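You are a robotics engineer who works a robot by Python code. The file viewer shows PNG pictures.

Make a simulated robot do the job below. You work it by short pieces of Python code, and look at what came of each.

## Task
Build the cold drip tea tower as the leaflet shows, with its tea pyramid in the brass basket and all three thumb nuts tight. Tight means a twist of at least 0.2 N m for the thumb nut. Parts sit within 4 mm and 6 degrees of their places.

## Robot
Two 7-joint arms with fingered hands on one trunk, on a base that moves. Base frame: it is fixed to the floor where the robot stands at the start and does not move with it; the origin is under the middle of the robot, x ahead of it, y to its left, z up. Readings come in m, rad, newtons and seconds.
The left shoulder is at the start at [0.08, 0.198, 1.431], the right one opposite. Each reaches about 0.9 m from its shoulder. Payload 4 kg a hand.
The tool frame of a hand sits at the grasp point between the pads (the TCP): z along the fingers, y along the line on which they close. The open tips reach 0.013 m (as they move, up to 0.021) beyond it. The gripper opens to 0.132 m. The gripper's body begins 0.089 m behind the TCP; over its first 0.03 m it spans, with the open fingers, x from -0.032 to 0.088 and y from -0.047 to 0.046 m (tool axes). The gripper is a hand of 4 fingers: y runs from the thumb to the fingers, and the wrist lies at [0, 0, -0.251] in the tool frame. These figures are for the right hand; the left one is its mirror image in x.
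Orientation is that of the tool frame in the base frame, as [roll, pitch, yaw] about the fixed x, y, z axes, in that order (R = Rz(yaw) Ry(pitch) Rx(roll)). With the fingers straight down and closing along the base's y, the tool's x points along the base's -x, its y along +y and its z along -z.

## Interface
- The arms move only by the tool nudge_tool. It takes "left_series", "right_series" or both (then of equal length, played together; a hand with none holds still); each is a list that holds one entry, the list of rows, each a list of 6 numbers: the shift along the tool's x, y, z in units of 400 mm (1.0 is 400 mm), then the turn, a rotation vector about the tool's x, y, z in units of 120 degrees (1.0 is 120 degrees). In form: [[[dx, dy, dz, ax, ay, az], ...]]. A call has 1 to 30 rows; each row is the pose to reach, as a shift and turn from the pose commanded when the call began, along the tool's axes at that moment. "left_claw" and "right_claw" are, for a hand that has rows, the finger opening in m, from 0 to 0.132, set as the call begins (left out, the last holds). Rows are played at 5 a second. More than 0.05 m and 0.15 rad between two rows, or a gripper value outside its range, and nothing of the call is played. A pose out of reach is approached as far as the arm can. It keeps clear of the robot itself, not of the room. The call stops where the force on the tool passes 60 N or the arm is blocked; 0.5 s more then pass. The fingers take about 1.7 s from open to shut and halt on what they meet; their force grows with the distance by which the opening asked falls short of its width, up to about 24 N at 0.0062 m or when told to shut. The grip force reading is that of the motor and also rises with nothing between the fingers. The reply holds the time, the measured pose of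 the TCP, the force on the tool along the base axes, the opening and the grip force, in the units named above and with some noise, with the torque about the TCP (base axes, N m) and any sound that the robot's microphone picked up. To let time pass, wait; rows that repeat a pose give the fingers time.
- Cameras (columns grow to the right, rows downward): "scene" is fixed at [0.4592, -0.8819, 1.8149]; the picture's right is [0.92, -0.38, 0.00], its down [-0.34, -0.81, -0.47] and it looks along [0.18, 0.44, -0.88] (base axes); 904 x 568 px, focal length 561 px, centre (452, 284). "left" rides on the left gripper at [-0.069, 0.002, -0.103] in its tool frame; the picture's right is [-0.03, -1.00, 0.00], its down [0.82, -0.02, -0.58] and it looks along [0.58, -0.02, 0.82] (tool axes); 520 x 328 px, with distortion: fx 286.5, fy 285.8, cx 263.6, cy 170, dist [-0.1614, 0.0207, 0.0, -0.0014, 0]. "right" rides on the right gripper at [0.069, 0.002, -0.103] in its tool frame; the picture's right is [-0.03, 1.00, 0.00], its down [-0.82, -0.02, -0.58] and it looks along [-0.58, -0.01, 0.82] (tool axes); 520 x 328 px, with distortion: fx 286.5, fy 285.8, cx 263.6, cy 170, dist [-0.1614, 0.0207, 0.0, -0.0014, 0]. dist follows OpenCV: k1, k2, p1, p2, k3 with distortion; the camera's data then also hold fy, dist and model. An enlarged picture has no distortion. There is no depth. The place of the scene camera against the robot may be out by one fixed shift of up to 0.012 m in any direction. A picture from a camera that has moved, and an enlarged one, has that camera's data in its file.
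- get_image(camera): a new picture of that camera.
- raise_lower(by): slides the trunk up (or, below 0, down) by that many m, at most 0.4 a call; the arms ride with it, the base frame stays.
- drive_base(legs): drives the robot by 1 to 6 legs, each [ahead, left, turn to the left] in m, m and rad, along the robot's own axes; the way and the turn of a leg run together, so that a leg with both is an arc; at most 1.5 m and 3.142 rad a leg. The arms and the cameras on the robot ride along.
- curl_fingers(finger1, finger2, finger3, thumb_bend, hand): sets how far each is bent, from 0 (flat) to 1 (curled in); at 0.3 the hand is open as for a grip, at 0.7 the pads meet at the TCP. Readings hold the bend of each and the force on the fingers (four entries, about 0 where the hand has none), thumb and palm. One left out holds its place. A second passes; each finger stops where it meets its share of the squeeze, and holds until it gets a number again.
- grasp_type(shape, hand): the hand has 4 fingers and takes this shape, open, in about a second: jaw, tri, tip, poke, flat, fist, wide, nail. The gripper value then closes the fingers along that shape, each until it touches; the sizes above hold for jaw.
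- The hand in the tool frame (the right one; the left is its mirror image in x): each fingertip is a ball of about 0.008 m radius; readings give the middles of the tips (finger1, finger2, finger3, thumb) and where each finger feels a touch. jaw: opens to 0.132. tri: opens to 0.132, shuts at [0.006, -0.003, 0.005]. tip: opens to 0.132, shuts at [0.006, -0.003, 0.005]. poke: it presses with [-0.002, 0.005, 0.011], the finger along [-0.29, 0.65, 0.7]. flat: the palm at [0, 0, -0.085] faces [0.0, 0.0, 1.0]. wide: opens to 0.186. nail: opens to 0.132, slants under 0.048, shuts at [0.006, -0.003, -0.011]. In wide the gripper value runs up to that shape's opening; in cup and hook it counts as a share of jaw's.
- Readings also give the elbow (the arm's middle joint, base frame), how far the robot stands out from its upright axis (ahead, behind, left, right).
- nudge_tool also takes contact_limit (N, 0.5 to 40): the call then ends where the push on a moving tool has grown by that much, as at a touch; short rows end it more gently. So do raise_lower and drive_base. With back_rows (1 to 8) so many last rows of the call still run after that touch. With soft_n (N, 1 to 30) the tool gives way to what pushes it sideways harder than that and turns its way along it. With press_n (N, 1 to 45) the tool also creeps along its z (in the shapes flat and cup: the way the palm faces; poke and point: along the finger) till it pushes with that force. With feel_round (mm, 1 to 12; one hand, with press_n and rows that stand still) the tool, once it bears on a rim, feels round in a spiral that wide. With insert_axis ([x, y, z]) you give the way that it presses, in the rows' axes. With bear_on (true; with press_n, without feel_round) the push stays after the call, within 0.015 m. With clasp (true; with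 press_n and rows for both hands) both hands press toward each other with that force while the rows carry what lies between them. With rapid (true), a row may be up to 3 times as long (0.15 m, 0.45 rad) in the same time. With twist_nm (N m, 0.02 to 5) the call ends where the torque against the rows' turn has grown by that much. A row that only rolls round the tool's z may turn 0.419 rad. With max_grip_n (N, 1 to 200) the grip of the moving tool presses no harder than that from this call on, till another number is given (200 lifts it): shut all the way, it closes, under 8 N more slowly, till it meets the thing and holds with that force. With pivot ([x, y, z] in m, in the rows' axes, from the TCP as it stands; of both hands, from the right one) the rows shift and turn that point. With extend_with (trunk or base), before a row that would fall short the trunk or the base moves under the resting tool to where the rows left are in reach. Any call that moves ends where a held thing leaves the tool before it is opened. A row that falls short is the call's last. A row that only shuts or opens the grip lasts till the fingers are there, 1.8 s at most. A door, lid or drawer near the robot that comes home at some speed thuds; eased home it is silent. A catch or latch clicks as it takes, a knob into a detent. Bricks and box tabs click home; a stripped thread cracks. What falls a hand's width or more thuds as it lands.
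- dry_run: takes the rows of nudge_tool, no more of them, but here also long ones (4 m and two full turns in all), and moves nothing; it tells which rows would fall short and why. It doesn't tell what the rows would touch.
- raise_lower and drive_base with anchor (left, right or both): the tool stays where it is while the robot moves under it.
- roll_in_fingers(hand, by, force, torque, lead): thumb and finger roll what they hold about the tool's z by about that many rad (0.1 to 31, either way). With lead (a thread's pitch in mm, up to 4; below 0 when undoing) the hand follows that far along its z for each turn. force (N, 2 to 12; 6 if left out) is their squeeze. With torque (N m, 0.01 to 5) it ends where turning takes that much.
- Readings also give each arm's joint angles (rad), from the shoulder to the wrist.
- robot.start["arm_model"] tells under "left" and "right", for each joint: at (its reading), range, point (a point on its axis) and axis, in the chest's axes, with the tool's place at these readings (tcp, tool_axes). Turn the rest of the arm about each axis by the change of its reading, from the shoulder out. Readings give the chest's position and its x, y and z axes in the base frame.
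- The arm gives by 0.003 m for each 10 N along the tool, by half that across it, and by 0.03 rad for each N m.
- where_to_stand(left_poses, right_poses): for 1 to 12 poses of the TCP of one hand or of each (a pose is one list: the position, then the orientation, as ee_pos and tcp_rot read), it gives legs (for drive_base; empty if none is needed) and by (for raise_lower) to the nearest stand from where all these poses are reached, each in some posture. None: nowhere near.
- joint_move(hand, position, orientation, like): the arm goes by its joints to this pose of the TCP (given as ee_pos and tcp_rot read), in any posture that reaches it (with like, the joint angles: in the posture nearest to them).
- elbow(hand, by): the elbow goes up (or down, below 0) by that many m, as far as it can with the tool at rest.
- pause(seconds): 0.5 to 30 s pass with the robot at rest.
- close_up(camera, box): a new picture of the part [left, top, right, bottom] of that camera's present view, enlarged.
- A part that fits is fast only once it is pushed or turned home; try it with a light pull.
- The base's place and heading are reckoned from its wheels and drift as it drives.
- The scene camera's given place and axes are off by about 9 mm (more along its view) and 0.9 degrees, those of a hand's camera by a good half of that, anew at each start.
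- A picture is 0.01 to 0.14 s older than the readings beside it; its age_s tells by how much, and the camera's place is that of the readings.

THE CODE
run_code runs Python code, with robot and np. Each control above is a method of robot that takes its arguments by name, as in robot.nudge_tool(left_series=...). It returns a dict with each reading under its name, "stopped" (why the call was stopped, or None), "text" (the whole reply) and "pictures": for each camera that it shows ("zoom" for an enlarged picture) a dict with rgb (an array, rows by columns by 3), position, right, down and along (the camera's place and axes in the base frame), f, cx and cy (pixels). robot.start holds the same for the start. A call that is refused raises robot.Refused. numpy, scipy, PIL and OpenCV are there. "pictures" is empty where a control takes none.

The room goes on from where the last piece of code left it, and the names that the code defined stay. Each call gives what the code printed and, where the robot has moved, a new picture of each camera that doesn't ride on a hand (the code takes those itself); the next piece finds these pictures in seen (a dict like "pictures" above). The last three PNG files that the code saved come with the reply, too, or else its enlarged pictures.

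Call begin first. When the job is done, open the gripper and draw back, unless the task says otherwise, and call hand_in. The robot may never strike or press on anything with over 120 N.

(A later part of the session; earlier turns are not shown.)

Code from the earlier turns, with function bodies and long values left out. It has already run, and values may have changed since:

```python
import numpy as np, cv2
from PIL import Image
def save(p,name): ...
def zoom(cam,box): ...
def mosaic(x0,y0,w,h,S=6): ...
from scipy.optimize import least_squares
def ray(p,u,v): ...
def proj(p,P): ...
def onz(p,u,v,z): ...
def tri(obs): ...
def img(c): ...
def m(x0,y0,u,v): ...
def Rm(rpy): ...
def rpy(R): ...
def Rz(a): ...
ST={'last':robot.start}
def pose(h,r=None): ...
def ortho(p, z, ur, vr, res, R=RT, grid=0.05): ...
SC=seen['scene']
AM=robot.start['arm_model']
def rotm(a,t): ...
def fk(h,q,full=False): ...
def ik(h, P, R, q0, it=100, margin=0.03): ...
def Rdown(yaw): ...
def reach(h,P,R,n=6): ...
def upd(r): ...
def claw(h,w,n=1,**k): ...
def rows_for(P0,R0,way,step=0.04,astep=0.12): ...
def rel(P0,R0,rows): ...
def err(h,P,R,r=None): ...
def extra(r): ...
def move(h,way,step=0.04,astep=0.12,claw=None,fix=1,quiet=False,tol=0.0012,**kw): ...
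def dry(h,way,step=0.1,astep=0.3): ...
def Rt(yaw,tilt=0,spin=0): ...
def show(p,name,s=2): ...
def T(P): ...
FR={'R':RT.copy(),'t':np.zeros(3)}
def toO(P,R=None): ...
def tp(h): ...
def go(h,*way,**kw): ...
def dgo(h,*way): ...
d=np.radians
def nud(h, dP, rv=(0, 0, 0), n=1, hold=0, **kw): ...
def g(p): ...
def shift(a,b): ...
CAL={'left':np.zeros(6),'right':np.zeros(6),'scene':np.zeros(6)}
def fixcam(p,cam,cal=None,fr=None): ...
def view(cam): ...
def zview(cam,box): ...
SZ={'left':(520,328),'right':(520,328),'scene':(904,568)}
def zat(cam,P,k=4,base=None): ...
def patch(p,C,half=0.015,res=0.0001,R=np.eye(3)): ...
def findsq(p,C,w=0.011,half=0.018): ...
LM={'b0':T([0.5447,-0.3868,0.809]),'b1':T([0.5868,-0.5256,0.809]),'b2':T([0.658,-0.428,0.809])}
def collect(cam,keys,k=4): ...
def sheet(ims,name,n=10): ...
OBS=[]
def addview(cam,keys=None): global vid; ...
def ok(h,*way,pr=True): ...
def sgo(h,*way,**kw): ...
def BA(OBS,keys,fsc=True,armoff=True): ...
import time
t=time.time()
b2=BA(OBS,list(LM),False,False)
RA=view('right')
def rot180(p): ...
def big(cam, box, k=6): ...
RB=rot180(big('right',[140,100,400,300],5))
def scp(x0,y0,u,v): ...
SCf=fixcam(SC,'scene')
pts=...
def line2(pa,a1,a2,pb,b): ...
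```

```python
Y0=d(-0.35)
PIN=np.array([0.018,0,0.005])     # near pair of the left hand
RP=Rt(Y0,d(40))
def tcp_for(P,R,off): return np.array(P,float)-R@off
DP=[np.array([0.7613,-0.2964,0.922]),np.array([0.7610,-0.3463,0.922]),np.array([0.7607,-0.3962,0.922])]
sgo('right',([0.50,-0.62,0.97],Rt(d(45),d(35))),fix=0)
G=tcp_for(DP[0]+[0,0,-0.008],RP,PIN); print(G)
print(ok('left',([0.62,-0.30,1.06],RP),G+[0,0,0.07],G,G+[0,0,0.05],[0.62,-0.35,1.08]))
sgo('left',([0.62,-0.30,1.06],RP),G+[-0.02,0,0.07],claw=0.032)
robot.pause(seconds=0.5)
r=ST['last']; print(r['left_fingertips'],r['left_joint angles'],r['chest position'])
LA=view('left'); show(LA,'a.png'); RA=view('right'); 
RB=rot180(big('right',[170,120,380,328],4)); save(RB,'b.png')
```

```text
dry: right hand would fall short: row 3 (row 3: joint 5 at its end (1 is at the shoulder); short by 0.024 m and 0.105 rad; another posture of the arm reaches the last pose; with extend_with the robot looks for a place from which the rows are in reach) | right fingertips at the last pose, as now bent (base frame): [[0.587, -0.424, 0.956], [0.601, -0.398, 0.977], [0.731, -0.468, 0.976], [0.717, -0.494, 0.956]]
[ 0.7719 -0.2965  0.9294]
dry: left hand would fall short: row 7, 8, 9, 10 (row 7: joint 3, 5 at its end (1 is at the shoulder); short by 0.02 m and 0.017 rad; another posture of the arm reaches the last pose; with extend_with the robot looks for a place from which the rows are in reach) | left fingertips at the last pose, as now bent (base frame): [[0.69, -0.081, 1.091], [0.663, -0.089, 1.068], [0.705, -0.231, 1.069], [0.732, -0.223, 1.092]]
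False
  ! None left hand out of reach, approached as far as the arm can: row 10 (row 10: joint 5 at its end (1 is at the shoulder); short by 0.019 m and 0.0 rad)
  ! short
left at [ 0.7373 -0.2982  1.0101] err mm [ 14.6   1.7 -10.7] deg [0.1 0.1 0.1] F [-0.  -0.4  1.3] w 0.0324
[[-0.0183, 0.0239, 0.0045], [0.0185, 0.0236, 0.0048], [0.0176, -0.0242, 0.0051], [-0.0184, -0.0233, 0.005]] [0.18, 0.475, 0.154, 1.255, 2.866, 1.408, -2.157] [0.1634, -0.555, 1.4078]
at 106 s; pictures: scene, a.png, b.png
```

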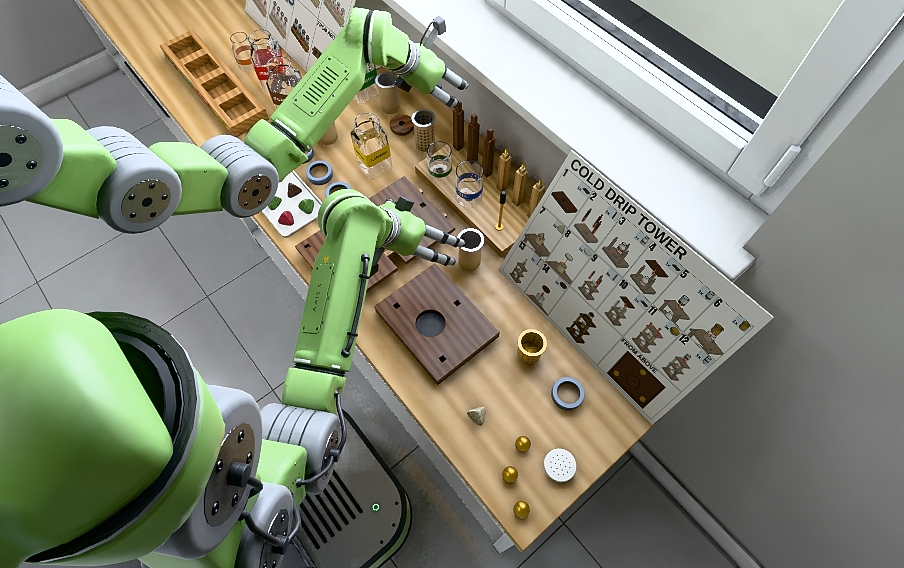

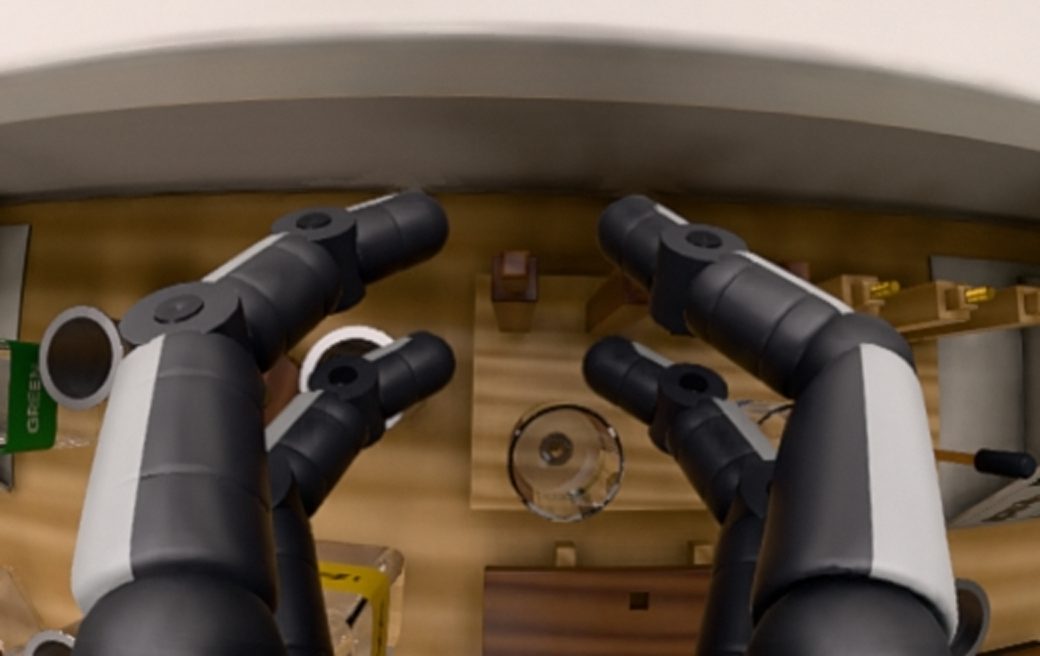

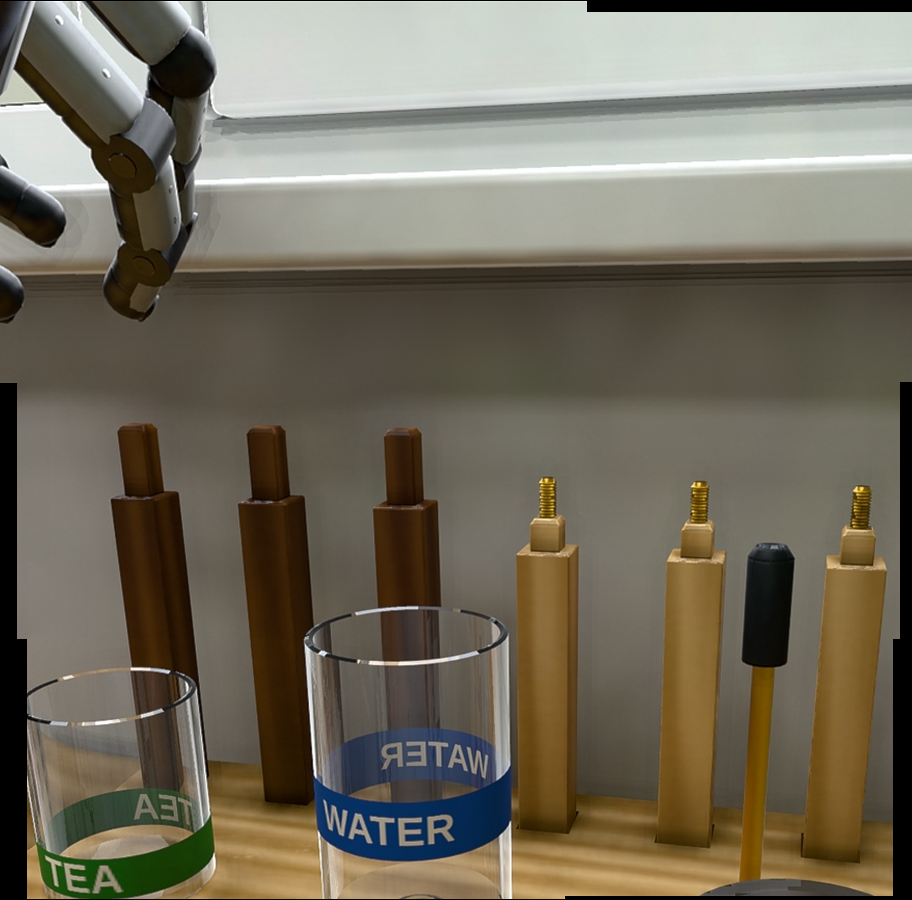

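```python
def mk(h):
    M=AM[h]; A=np.array(M['axis'],float); A/=np.linalg.norm(A,axis=1)[:,None]; Pt=np.array(M['point']); at=np.array(M['at'])
    return A,Pt,at,np.array(M['range']),np.array(M['tool_axes']).T,np.array(M['tcp'])
KM={h:mk(h) for h in AM}
def ang(a,u,v):
    u=u-a*(a@u); v=v-a*(a@v); return np.arctan2(a@np.cross(u,v),u@v)
wrap=lambda x:(x+np.pi)%(2*np.pi)-np.pi
def aik(h,P,R,fam,phis=np.arange(-1.5,1.5,0.05)):
    A,Pt,at,rg,R0,tcp=KM[h]
    W0=Pt[5]; W=P+R@(R0.T@(W0-tcp))
    dq1=ang(A[0],W0-Pt[1],W-Pt[1]); R1=rotm(A[0],dq1)
    Wl=R1.T@(W-Pt[1])+Pt[1]; a=A[1]
    pr=lambda v:v-a*(a@v)
    l1=pr(Pt[2]-Pt[1]); l2=pr(Pt[3]-Pt[2]); l3=pr(W0-Pt[3]); L1,L2=np.linalg.norm(l1),np.linalg.norm(l2)
    out=[]
    for ph in phis:
        Rf=rotm(a,ph); E=pr(Wl-Pt[1])-Rf@l3; D=np.linalg.norm(E)
        c=(D*D-L1*L1-L2*L2)/(2*L1*L2)
        if abs(c)>1: continue
        for sg in (1,-1):
            dq3=sg*np.arccos(c)-ang(a,l1,l2); dq2=ang(a,l1+rotm(a,dq3)@l2,E); dq4=ph-dq2-dq3
            q=at[:4]+[dq1,dq2,dq3,dq4]
            if np.any(q<rg[:4,0]) or np.any(q>rg[:4,1]): continue
            Rw=(R1@Rf).T@R@R0.T
            z=Rw@A[6]; cb=A[4]@z
            c6=(cb-0.25)/0.75
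            if abs(c6)>1: continue
            q6=fam*np.arccos(c6); R6=rotm(A[5],q6-at[5])
            dq5=ang(A[4],R6@A[6],z); R7=(rotm(A[4],dq5)@R6).T@Rw
            x=np.cross(A[6],[1,0,0]); dq7=ang(A[6],x,R7@x)
            out.append(np.r_[q,wrap(at[4]+dq5),q6,wrap(at[6]+dq7)])
    return np.array(out)
def margin(h,P,R,fam,rob=None,zc=1.431,retq=False):
    # P,R in table frame; rob=(u,v,yaw)
    rob=robT() if rob is None else rob
    Rr=Rz(rob[2]); Q=aik(h,Rr.T@(np.array(P,float)-[rob[0]+0.003,rob[1],zc]),Rr.T@R,fam)
    if len(Q)==0: return (-9,None) if retq else -9
    rg=KM[h][3]; mg=np.minimum(Q-rg[:,0],rg[:,1]-Q).min(1)
    return (mg.max(),Q[mg.argmax()]) if retq else mg.max()
def robT():
    x,y,a=ST['last']['robot x, y, heading']; p=FR['R'].T@(np.array([x,y,0])-FR['t'])
    return np.array([p[0],p[1],a-np.arctan2(FR['R'][1,0],FR['R'][0,0])])
print(robT())
mm,q=margin('left',[0.6,-0.4,1.0],RP,1,retq=True); print(mm,q,fk('left',q))
tests={'d0':G,'d0up':G+[0,0,0.07],'d2':G+[0,-0.1,0],'l2':G+[0,-0.25,-0.014],'b0':[0.416,-0.528,0.93],'b1':[0.416,-0.672,0.93],'b2':[0.512,-0.6,0.93],'b0u':[0.416,-0.528,1.08],'b1u':[0.416,-0.672,1.08],'b2u':[0.512,-0.6,1.08]}
print('      ',list(tests))
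for v in [-0.58,-0.5,-0.42,-0.35]:
  for zc in [1.43,1.36,1.29]:
    for fam in [1,-1]:
        print(v,zc,fam,np.array([margin('left',P,RP,fam,(0.015,v,0),zc) for P in tests.values()]).round(2))
```

```text
[-0.0091 -0.581  -0.01  ]
0.1910131757823792 [-0.034   0.0198  0.1705  1.7844  2.6713  1.5205 -1.9788] (array([ 0.6043,  0.187 , -0.431 ]), array([[-0.7659, -0.0039,  0.6429],
       [-0.003 ,  1.    ,  0.0025],
       [-0.6429, -0.    , -0.766 ]]))
       ['d0', 'd0up', 'd2', 'l2', 'b0', 'b1', 'b2', 'b0u', 'b1u', 'b2u']
-0.58 1.43 1 [-0.16 -0.07 -0.    0.24  0.56  0.8   0.59  0.44  0.75  0.79]
-0.58 1.43 -1 [ 0.67  0.76  0.64  0.49  0.23 -0.03  0.27  0.22 -0.1   0.27]
-0.58 1.36 1 [-0.07  0.03  0.09  0.26  0.5   0.8   0.67  0.48  0.54  0.7 ]
-0.58 1.36 -1 [ 0.76  0.9   0.83  0.71  0.24 -0.11  0.28  0.18  0.03  0.23]
-0.58 1.29 1 [0.03 0.14 0.18 0.34 0.48 0.75 0.75 0.35 0.31 0.47]
-0.58 1.29 -1 [ 0.9   0.92  0.88  0.73  0.22 -0.11  0.27  0.1   0.09  0.16]
-0.5 1.43 1 [-0.04  0.06  0.12 -9.    0.71  0.7   0.69  0.67  0.7   0.88]
-0.5 1.43 -1 [ 0.64  0.83  0.68 -9.   -0.01  0.07  0.09 -0.   -0.01  0.1 ]
-0.5 1.36 1 [0.06 0.15 0.19 0.36 0.66 0.7  0.77 0.55 0.54 0.69]
-0.5 1.36 -1 [ 0.83  0.88  0.76  0.57 -0.    0.01  0.1   0.01  0.07  0.1 ]
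-0.5 1.29 1 [0.15 0.24 0.26 0.41 0.64 0.7  0.88 0.31 0.39 0.5 ]
-0.5 1.29 -1 [ 0.88  0.95  0.85  0.58 -0.   -0.01  0.1   0.01  0.11  0.06]
-0.42 1.43 1 [ 0.1   0.16  0.25 -9.    0.78  0.64  0.74  0.73  0.64  0.89]
-0.42 1.43 -1 [ 0.66  0.75  0.51 -9.   -0.01  0.13 -0.04 -0.09  0.06 -0.02]
-0.42 1.36 1 [ 0.16  0.24  0.29 -9.    0.78  0.64  0.8   0.53  0.64  0.75]
-0.42 1.36 -1 [ 0.75  0.89  0.67 -9.   -0.09  0.1  -0.02  0.06  0.08 -0.02]
-0.42 1.29 1 [0.24 0.34 0.35 0.46 0.78 0.64 0.89 0.29 0.49 0.61]
-0.42 1.29 -1 [ 0.89  0.83  0.7   0.43 -0.09  0.06 -0.02  0.08  0.17 -0.03]
-0.35 1.43 1 [ 0.21  0.26 -9.   -9.    0.7   0.53  0.63  0.7   0.59  0.81]
-0.35 1.43 -1 [ 0.56  0.79 -9.   -9.    0.08  0.19 -0.03 -0.01  0.11 -0.11]
-0.35 1.36 1 [ 0.26  0.33  0.36 -9.    0.7   0.59  0.81  0.56  0.59  0.81]
-0.35 1.36 -1 [ 0.79  0.76  0.58 -9.    0.01  0.14 -0.09  0.08  0.1  -0.11]
-0.35 1.29 1 [ 0.33  0.4   0.41 -9.    0.7   0.59  0.81  0.38  0.59  0.69]
-0.35 1.29 -1 [ 0.76  0.72  0.58 -9.   -0.02  0.11 -0.11  0.12  0.14 -0.1 ]
at 106 s; pictures: none, as the robot has not moved
```

```python
sgo('left',([0.55,-0.42,1.10],RP),fix=0)
sgo('right',([0.45,-0.55,1.08],Rt(d(15),d(25))),([0.42,-0.75,1.10],Rt(d(15),d(10))),fix=0)
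def drive_to(u,v,yaw=0):
    r0=robT(); dd=Rz(-r0[2])@np.array([u-r0[0],v-r0[1],0])
    r=upd(robot.drive_base(legs=[[float(dd[0]),float(dd[1]),float(yaw-r0[2])]])); print('drive',r['stopped'],extra(r),robT()); return r
def trunk_to(z):
    r=upd(robot.raise_lower(by=float(z-ST['last']['chest position'][2]))); print('trunk',r['stopped'],extra(r),r['chest position'][2]); return r
def reloc(obs):
    R0,t0=FR['R'].copy(),FR['t'].copy(); c=np.mean([LM[o['key']] for o in obs],0)
    def fr(x):
        R=R0@Rz(x[2]); return {'R':R,'t':t0+R0@(c+[x[0],x[1],0])-R@c}
    def res(x):
        f=fr(x); r=[]
        for o in obs:
            q=fixcam(o['raw'],o['cam'],fr=f); r.append((onz(q,*o['uv'],LM[o['key']][2])-LM[o['key']])[:2]*1000)
        return np.concatenate(r)
    s=least_squares(res,np.zeros(3),x_scale=0.001,loss='soft_l1',f_scale=0.7)
    FR.update(fr(s.x)); print('reloc mm,mm,mrad',s.x*1000,'rms',np.std(res(s.x)),len(obs),'robot',robT())
drive_to(0.012,-0.45)
trunk_to(1.33)
print(tp('left')[0],tp('right')[0])
```

```text
left at [ 0.5468 -0.4231  1.1024] err mm [ 3.2  3.1 -2.4] deg [ 0.1 -0.  -0. ] F [ 0.6  0.6 -0.4] w 0.0324
right at [ 0.4216 -0.7492  1.099 ] err mm [-1.6 -0.8  1. ] deg [-0.4  0.1 -0.2] F [ 0.  -0.3  0. ] w 0.1314
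drive None  [ 0.0145 -0.4477  0.004 ]
trunk None  1.3301
[ 0.5657 -0.2858  1.0258] [ 0.4437 -0.6129  1.0228]
at 114 s; pictures: scene
```

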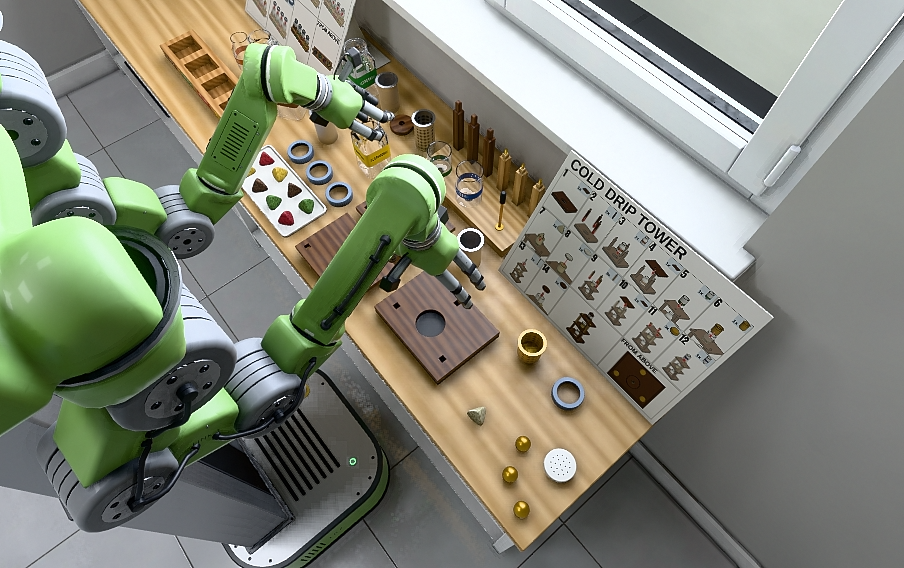

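```python
obs=[];ims=[]
for h,P,R in [('right',[0.38,-0.62,0.98],Rt(d(10),0)),('right',[0.45,-0.78,0.98],Rt(d(60),0)),('left',[0.47,-0.42,1.0],Rt(0,d(32))),('left',[0.47,-0.50,1.0],Rt(0,d(32)))]:
    if sgo(h,(P,R),fix=0,claw=0.132) is None: continue
    robot.pause(seconds=0.5); o,i=collect(h,LM); obs+=[x for x in o if x['s']>1.1]; ims+=i
reloc(obs); sheet(ims,'a.png',12)
for P,R in [([0.42,-0.78,0.89],Rt(d(90),d(25))),([0.42,-0.78,0.89],Rt(d(70),d(25))),([0.33,-0.75,0.88],Rt(d(50),d(25))),([0.42,-0.80,0.86],Rt(d(90),d(35))),([0.42,-0.80,1.0],Rt(d(90),d(35))),([0.52,-0.62,0.97],Rt(d(45),d(35)))]:
    print(P,[round(margin('right',P,R,f,zc=1.33),2) for f in (1,-1)])
print(ST['last']['right_joint angles'])
```

```text
right at [ 0.3791 -0.6165  0.9792] err mm [ 0.9 -3.5  0.8] deg [ 0.2  0.  -0.1] F [-0.  -0.5  0. ] w 0.1314
dry: right hand would fall short: row 3, 4, 5 (row 3: the arm would meet the robot's body; short by 0.033 m and 0.157 rad; another posture of the arm reaches the last pose; with extend_with the robot looks for a place from which the rows are in reach) | right fingertips at the last pose, as now bent (base frame): [[0.582, -0.617, 0.975], [0.59, -0.582, 0.976], [0.734, -0.616, 0.976], [0.726, -0.651, 0.976]]
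left at [ 0.4704 -0.4188  1.0015] err mm [-0.4 -1.2 -1.5] deg [-0.1  0.  -0.1] F [0.8 0.4 0.7] w 0.132
left at [ 0.4705 -0.4999  0.9976] err mm [-0.5 -0.1  2.4] deg [-0.1 -0.1 -0.1] F [0.2 1.  0.1] w 0.132
reloc mm,mm,mrad [-0.2085  0.4975  5.3131] rms 0.49265775161760034 17 robot [ 0.0146 -0.4462 -0.0013]
[0.42, -0.78, 0.89] [np.float64(0.29), np.float64(0.29)]
[0.42, -0.78, 0.89] [np.float64(0.27), np.float64(0.37)]
[0.33, -0.75, 0.88] [np.float64(0.25), np.float64(0.35)]
[0.42, -0.8, 0.86] [np.float64(0.28), np.float64(0.24)]
[0.42, -0.8, 1.0] [-9, -9]
[0.52, -0.62, 0.97] [np.float64(0.07), np.float64(0.71)]
[-0.103, -0.941, 1.627, 1.363, 1.895, 2.805, 0.255]
at 121 s; pictures: scene, a.png
```

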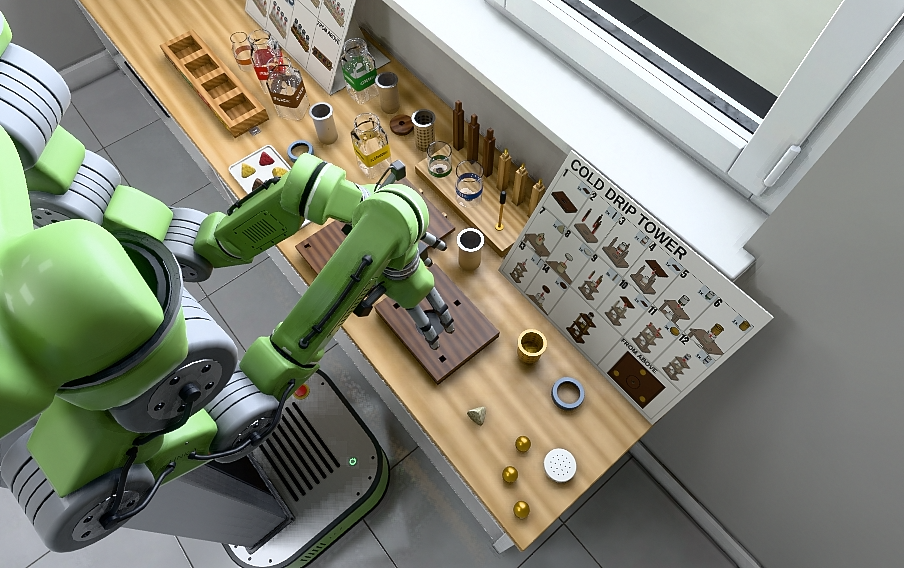

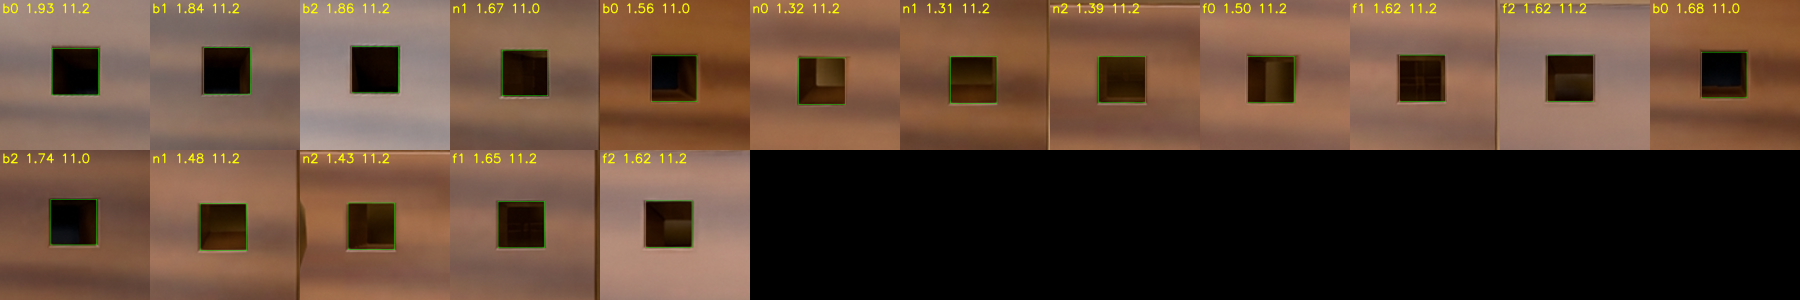

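```python
sgo('right',([0.40,-0.78,0.93],Rt(d(20),d(10))),([0.40,-0.79,0.89],Rt(d(70),d(20))),fix=0)
print(ok('left',([0.62,-0.30,1.04],RP),G+[0,0,0.05],G,G+[0,0,0.05],[0.62,-0.35,1.08],[0.512,-0.6,1.0],[0.512,-0.6,0.93]))
sgo('left',([0.62,-0.30,1.04],RP),G+[-0.005,0,0.05],claw=0.032)
robot.pause(seconds=0.5)
def boxlines(C,sx,sy,z0,z1,yaw=0):
    c=[np.array(C[:2]).tolist()+[0]+Rz(yaw)@np.array([a*sx/2,b*sy/2,0]) for a,b in [(1,1),(1,-1),(-1,-1),(-1,1)]] if False else [np.array([C[0],C[1],0])+Rz(yaw)@np.array([a*sx/2,b*sy/2,0]) for a,b in [(1,1),(1,-1),(-1,-1),(-1,1)]]
    L=[]
    for i in range(4):
        L+=[(c[i]+[0,0,z0],c[(i+1)%4]+[0,0,z0]),(c[i]+[0,0,z1],c[(i+1)%4]+[0,0,z1]),(c[i]+[0,0,z0],c[i]+[0,0,z1])]
    return L
def circ(C,r,n=48,R=np.eye(3)):
    P=[np.array(C)+R@np.array([r*np.cos(a),r*np.sin(a),0]) for a in np.linspace(0,2*np.pi,n+1)]
    return list(zip(P[:-1],P[1:]))
def draw(p,lines,col=(0,255,0),s=1,base=None):
    o=base if base is not None else (cv2.resize(p['rgb'],None,fx=s,fy=s,interpolation=cv2.INTER_CUBIC) if s!=1 else p['rgb'].copy())
    for a,b in lines:
        if (np.array(a)-p['position'])@p['along']<0.01 or (np.array(b)-p['position'])@p['along']<0.01: continue
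        A=((proj(p,a)+0.5)*s-0.5)*16; B=((proj(p,b)+0.5)*s-0.5)*16
        if np.abs(np.r_[A,B]).max()<1e6: cv2.line(o,tuple(int(x) for x in A),tuple(int(x) for x in B),col,1,cv2.LINE_AA,4)
    return o
def sv(a,name): Image.fromarray(a).save(name)
z=zat('left',DP[0],3)
sv(draw(z,boxlines(DP[0],0.018,0.018,0.808,0.922,Y0)+boxlines(DP[0],0.01,0.01,0.922,0.947,Y0),s=2),'a.png')
show(view('left'),'b.png'); show(rot180(view('right')),'c.png')
```

```text
dry: right hand would fall short: row 2, 3, 4, 5, 6, 7, 8 (row 2: the arm would meet the robot's body; short by 0.051 m and 0.07 rad; another posture of the arm reaches the last pose; with extend_with the robot looks for a place from which the rows are in reach) | right fingertips at the last pose, as now bent (base frame): [[0.54, -0.65, 0.881], [0.542, -0.616, 0.894], [0.69, -0.623, 0.894], [0.688, -0.657, 0.881]]
dry: left hand would fall short: row 18, 19, 20, 21 (row 18: the arm would meet the other arm; short by 0.023 m and 0.0 rad; the last pose is in reach with the trunk moved by -0.3 m; with extend_with the robot looks for a place from which the rows are in reach) | left fingertips at the last pose, as now bent (base frame): [[0.659, -0.349, 0.937], [0.633, -0.357, 0.914], [0.675, -0.498, 0.915], [0.702, -0.49, 0.938]]
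False
left at [ 0.7665 -0.2977  0.9803] err mm [ 0.4  1.2 -0.9] deg [-0.2  0.5 -0. ] F [0.3 0.1 0.4] w 0.0319
at 125 s; pictures: scene, a.png, b.png, c.png
```

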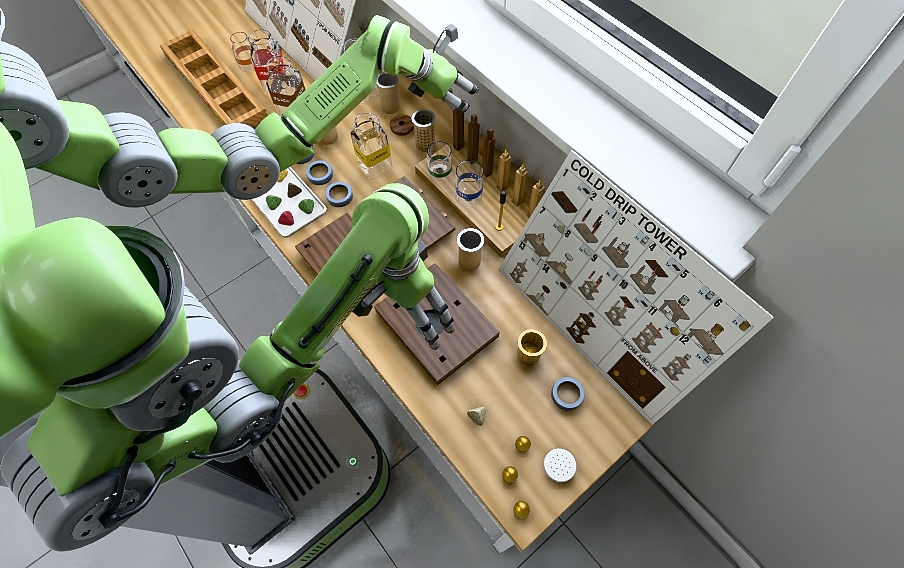

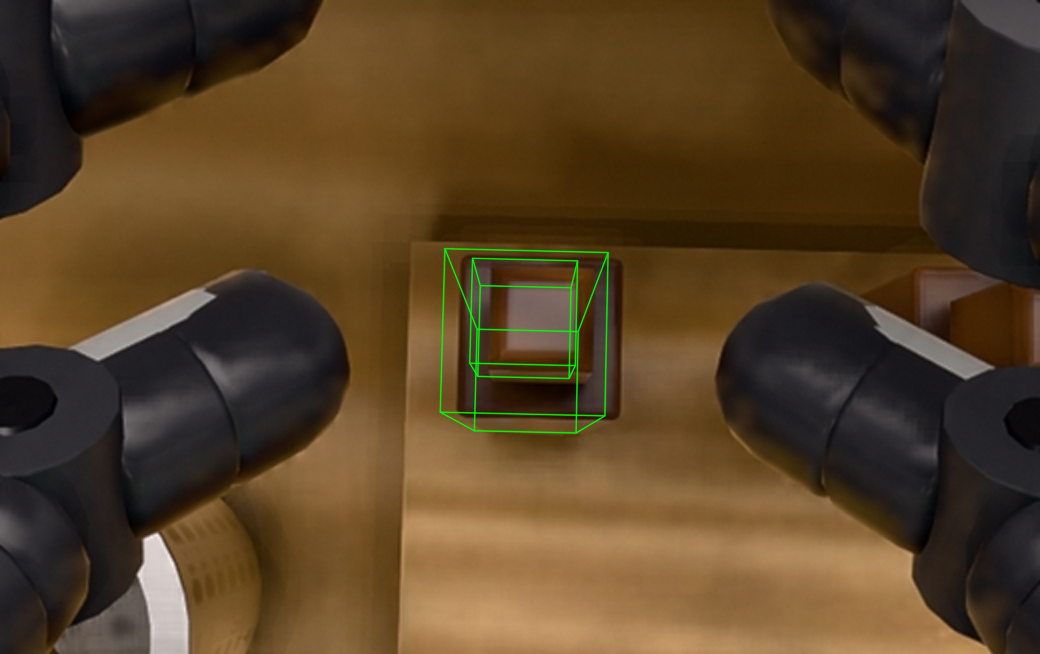

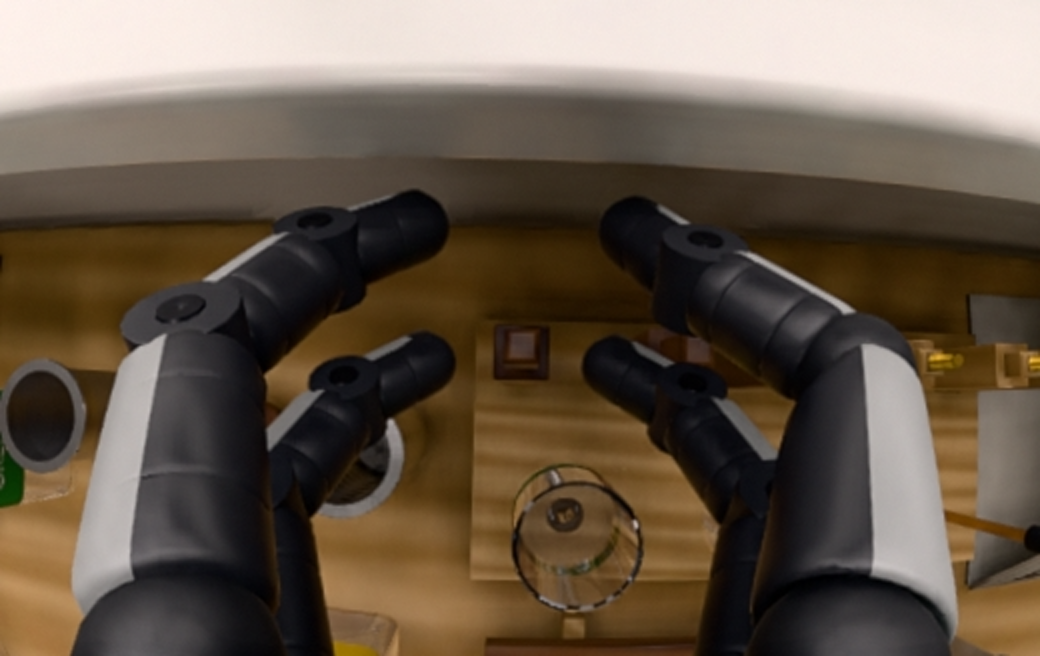

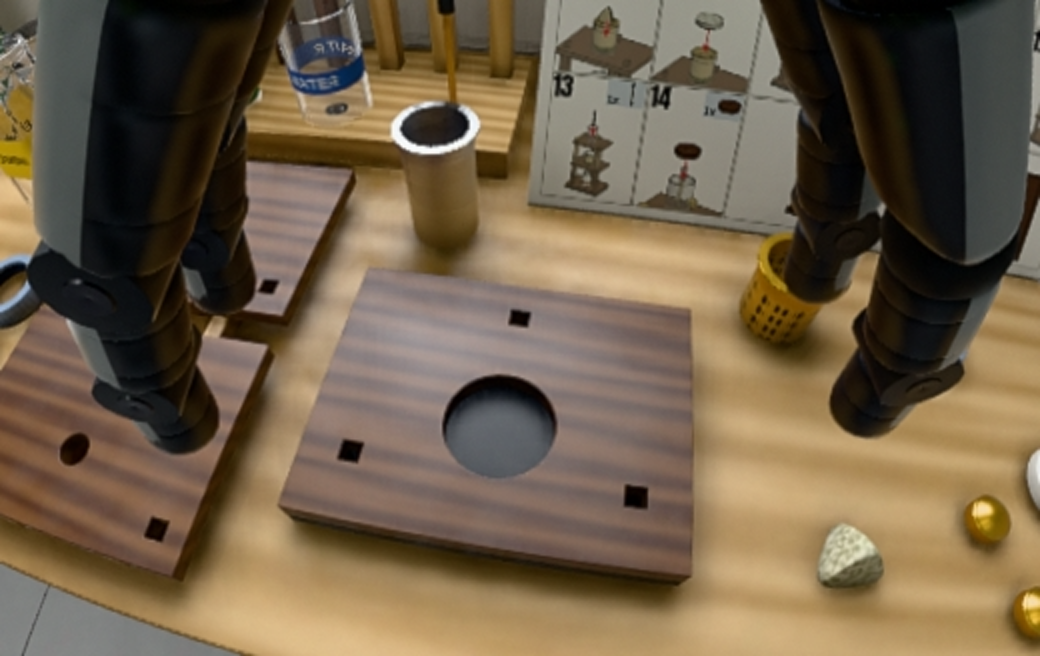

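```python
print(ST['last']['right_joint angles'],ST['last']['right_elbow'])
for way in [[([0.48,-0.66,0.95],Rt(d(10),0)),([0.48,-0.79,0.93],Rt(d(20),d(5))),([0.45,-0.79,0.89],Rt(d(70),d(20)))],
            [([0.42,-0.62,0.89],Rt(d(10),0)),([0.45,-0.79,0.89],Rt(d(20),d(0))),([0.45,-0.79,0.89],Rt(d(80),d(20)))]]:
    print(ok('right',*way))
for P,R in [([0.45,-0.79,0.89],Rt(d(80),d(20))),([0.42,-0.79,0.89],Rt(d(70),d(20)))]:
    rob=robT(); Rr=Rz(rob[2])
    print(aik('right',Rr.T@(np.array(P)-[rob[0]+0.003,rob[1],1.33]),Rr.T@R,1).round(2))
```

```text
[-0.105, -0.946, 1.627, 1.37, 1.895, 2.805, 0.255] [0.2735, -0.592, 1.1218]
True
True
[[ 0.6  -0.39  1.61  0.38  2.7   2.17 -1.15]
 [ 0.6  -0.38  1.51  0.52  2.66  2.25 -1.18]
 [ 0.6  -0.36  1.41  0.66  2.61  2.33 -1.22]
 [ 0.6  -0.32  1.29  0.79  2.55  2.42 -1.26]
 [ 0.6  -0.28  1.16  0.92  2.49  2.51 -1.32]
 [ 0.6  -0.22  1.01  1.06  2.41  2.62 -1.38]
 [ 0.6  -0.15  0.85  1.2   2.31  2.75 -1.48]
 [ 0.6  -0.06  0.66  1.35  2.14  2.93 -1.63]]
[[ 0.66 -0.61  1.63  0.63  2.71  2.19 -1.03]
 [ 0.66 -0.57  1.52  0.76  2.67  2.26 -1.06]
 [ 0.66 -0.53  1.4   0.88  2.62  2.35 -1.1 ]
 [ 0.66 -0.48  1.28  1.    2.56  2.43 -1.14]
 [ 0.66 -0.42  1.14  1.13  2.49  2.53 -1.2 ]
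 [ 0.66 -0.34  0.99  1.26  2.41  2.64 -1.27]
 [ 0.66 -0.26  0.82  1.39  2.3   2.77 -1.37]
 [ 0.66 -0.15  0.61  1.54  2.12  2.98 -1.54]]
at 125 s; pictures: scene
```

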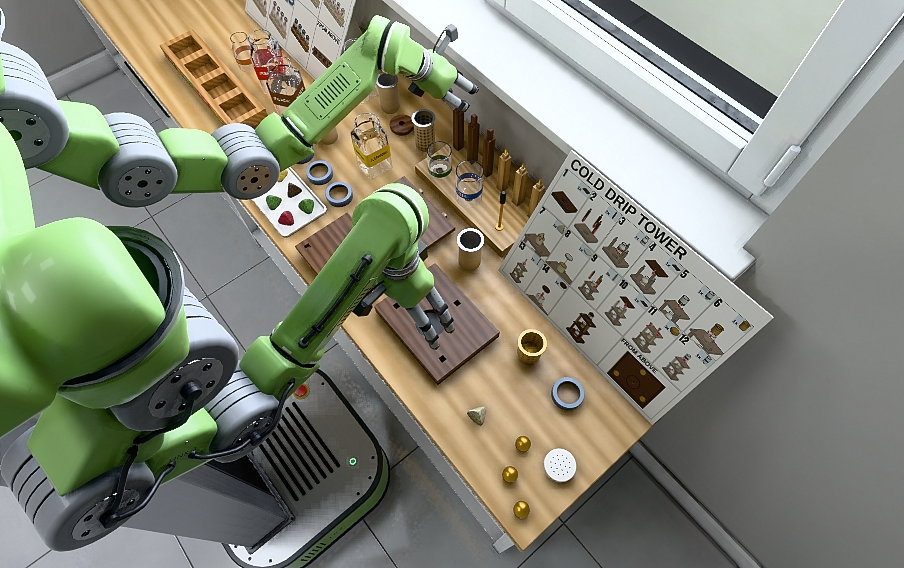

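```python
sgo('right',([0.48,-0.66,0.95],Rt(d(10),0)),([0.48,-0.79,0.93],Rt(d(20),d(5))),([0.45,-0.80,0.89],Rt(d(85),d(20))),fix=0)
G=tcp_for(DP[0]+[-0.0005,-0.0013,-0.009],RP,PIN)
r=go('left',G+[0,0,0.04],G,contact_limit=4,step=0.01)
robot.pause(seconds=0.5)
z=zat('left',DP[0],3)
sv(draw(z,boxlines(DP[0],0.018,0.018,0.921,0.922,Y0),s=2),'a.png')
save(zat('scene',DP[0],6),'b.png'); show(rot180(view('right')),'c.png')
```

```text
right at [ 0.4498 -0.801   0.8902] err mm [ 0.2  1.  -0.2] deg [-0.   0.1  0. ] F [ 0.  -0.2 -0.5] w 0.1314
left at [ 0.7706 -0.2974  0.9282] err mm [ 0.8 -0.4  0.2] deg [0. 0. 0.] F [ 0.  -0.5  0. ] w 0.0319
at 133 s; pictures: scene, a.png, b.png, c.png
```

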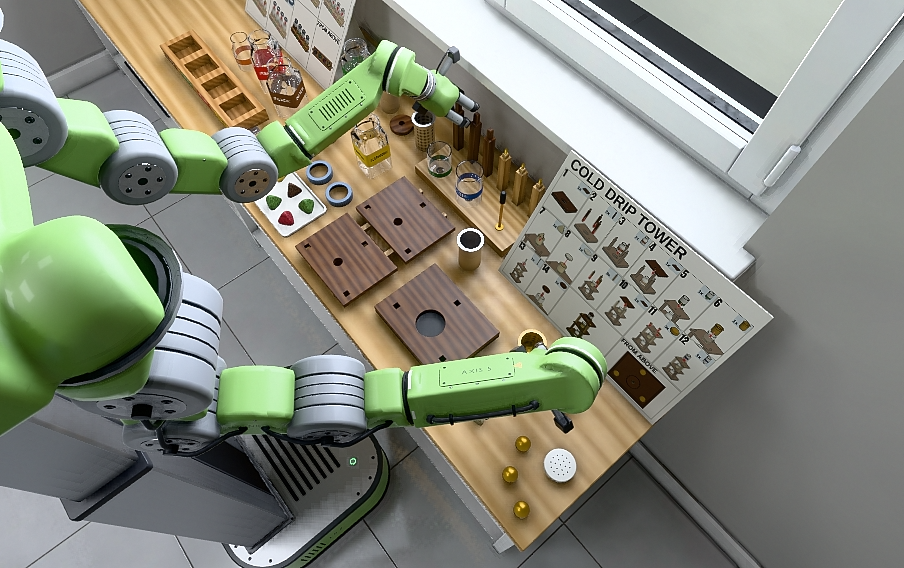

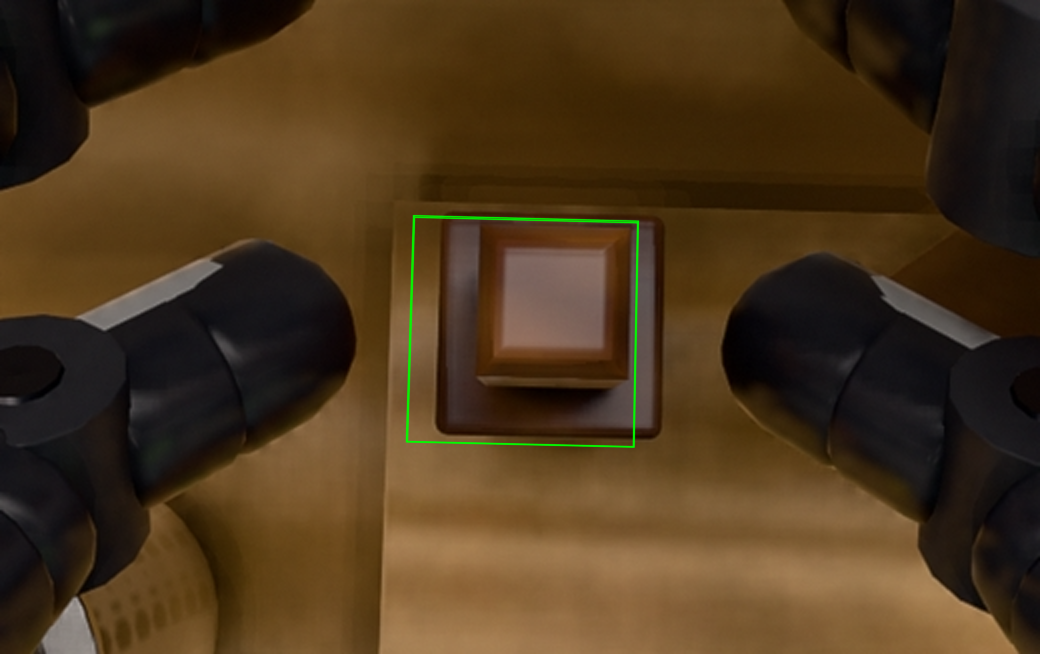

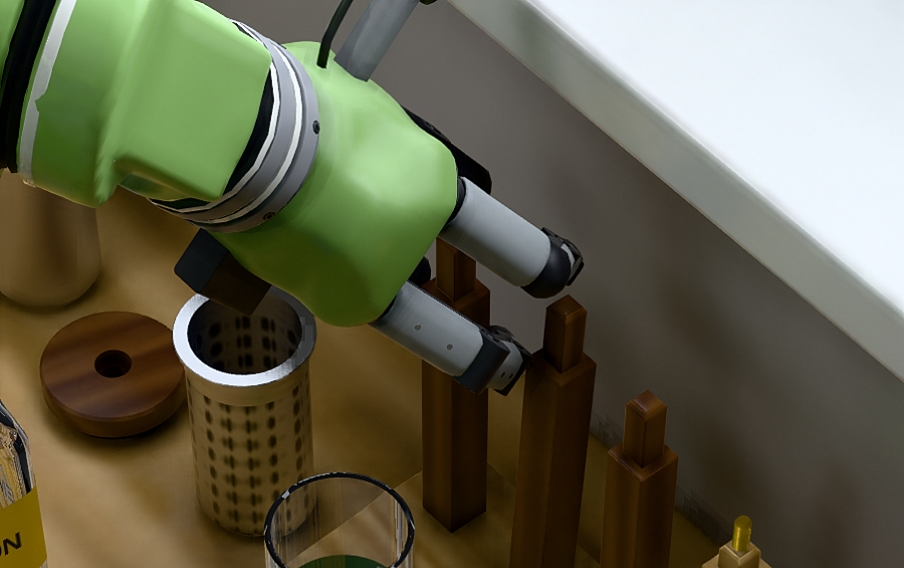

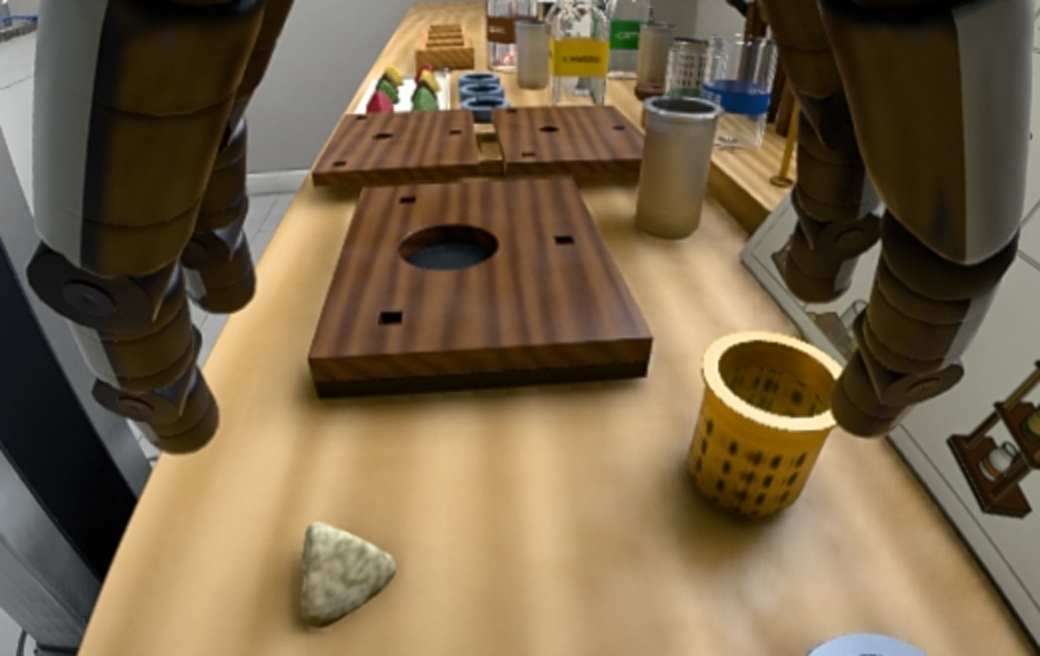

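```python
def st(h):
    r=ST['last']; print(h,'P',tp(h)[0],'F',np.round(FR['R'].T@r[h+'_ft_force'],1),'T',np.round(FR['R'].T@r[h+'_ft_torque'],2),'w',r[h+'_grip_width'],'gf',r[h+'_finger_force'],'ff',r[h+'_finger forces'],'bend',r[h+'_bend'],'tips',r[h+'_fingertips'],extra(r),[ (k,v) for k,v in r.items() if h in k and 'touch' in k])
nud('left',[0.0005,-0.0008,0])
r=claw('left',0.0,n=3); st('left')
upd(robot.pause(seconds=0.6)); st('left')
z=zat('left',DP[0],3); show(z,'a.png'); show(view('left'),'b.png')
```

```text
left P [ 0.7727 -0.2978  0.9273] F [-0.4  0.2 -1.2] T [ 0.01 -0.    0.  ] w 0.0051 gf 24.5 ff [0.1, 20.3, 20.3, 0.0, 0.1, 0.0] bend [0.71, 0.67, 0.67, 0.72] tips [[-0.0178, 0.0052, 0.0039], [0.0176, 0.0136, 0.0039], [0.018, -0.0139, 0.0038], [-0.0176, -0.0032, 0.0028]]  [('left_touch', [None, [0.0182, 0.0091, 0.0035], [0.0182, -0.0089, 0.0039], None])]
left P [ 0.7728 -0.2979  0.9273] F [-0.2 -0.4  0.1] T [-0.02 -0.   -0.03] w 0.0052 gf 24.1 ff [0.1, 20.3, 20.3, 0.1, 0.1, 0.1] bend [0.71, 0.67, 0.67, 0.72] tips [[-0.0178, 0.0052, 0.0039], [0.0176, 0.0136, 0.0039], [0.018, -0.0139, 0.0038], [-0.0176, -0.0032, 0.0028]]  [('left_touch', [None, [0.0179, 0.009, 0.0041], [0.0182, -0.0087, 0.0039], None])]
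at 136 s; pictures: scene, a.png, b.png
```

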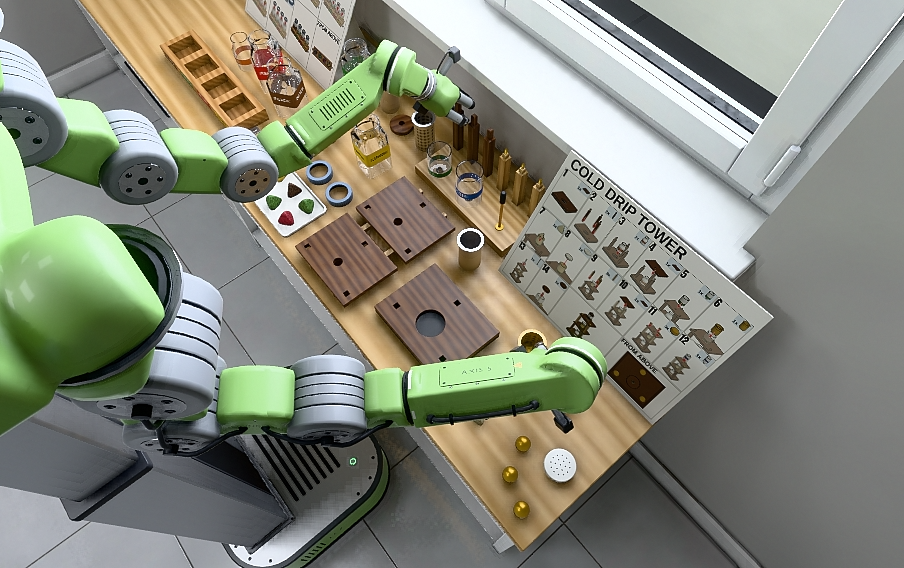

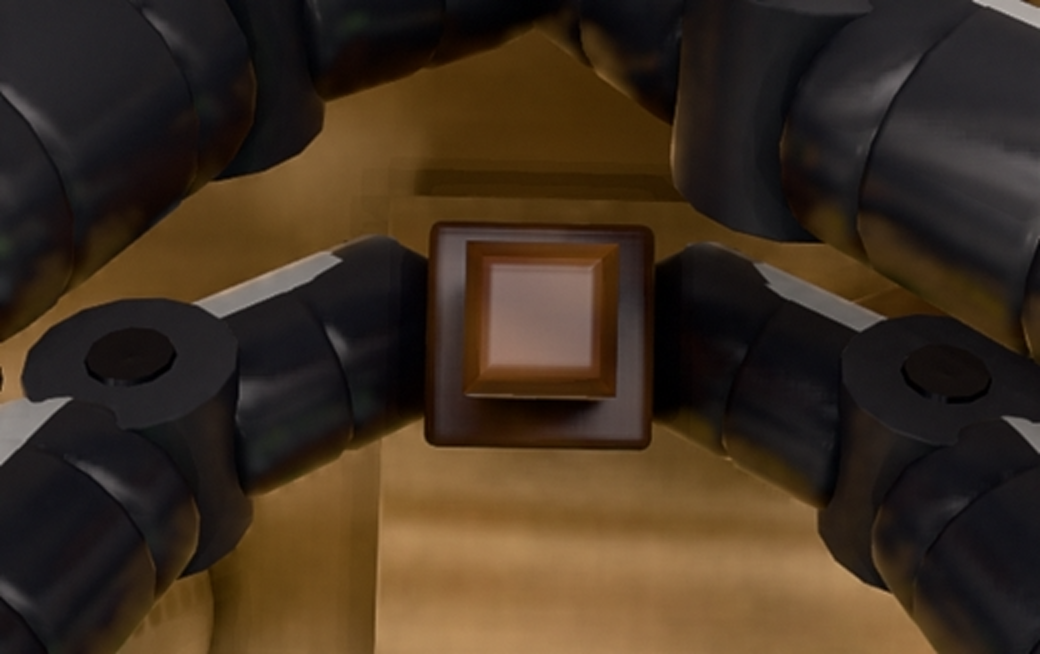

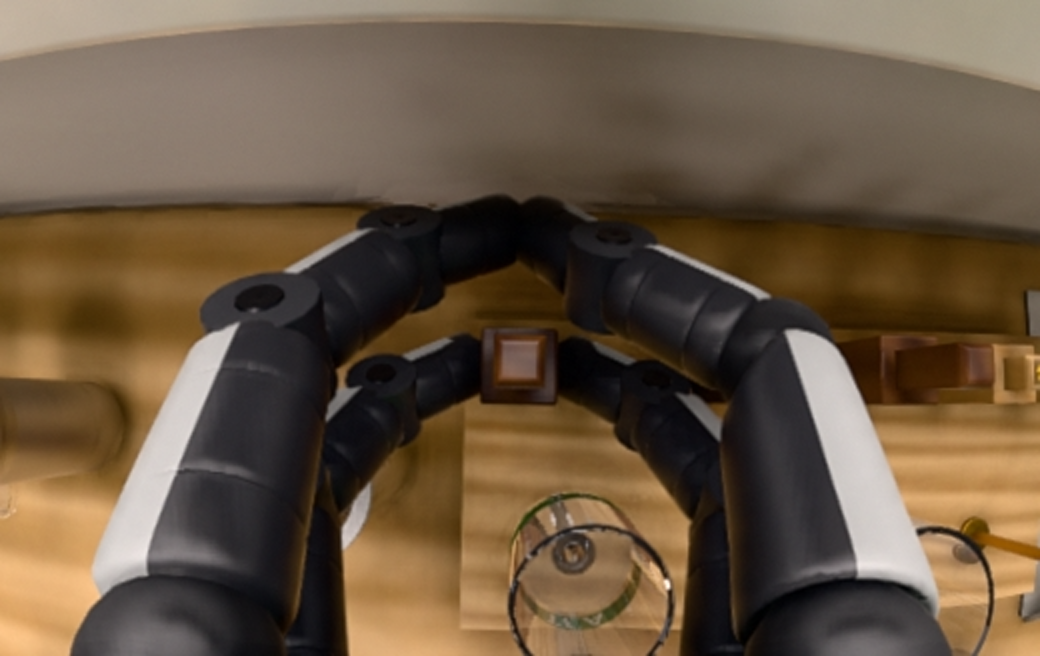

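```python
Zg=zat('left',DP[0],3)
nud('left',[0,0,0.03],n=6,contact_limit=8); st('left')
z=zat('left',DP[0]+[0,0,0.03],3); show(z,'a.png')
save(zat('scene',DP[0]+[0,0,-0.05],6),'b.png')
```

```text
left P [ 0.7732 -0.2974  0.9576] F [-0.1  0.1 -0.1] T [ 0.02  0.   -0.04] w 0.0052 gf 24.4 ff [0.1, 20.3, 20.2, 0.0, 0.1, 0.1] bend [0.71, 0.67, 0.67, 0.72] tips [[-0.0178, 0.0052, 0.0039], [0.0176, 0.0136, 0.0039], [0.018, -0.0139, 0.0038], [-0.0176, -0.0032, 0.0028]]  [('left_touch', [None, [0.0175, 0.0085, 0.0041], [0.0183, -0.0085, 0.0038], None])]
at 137 s; pictures: scene, a.png, b.png
```

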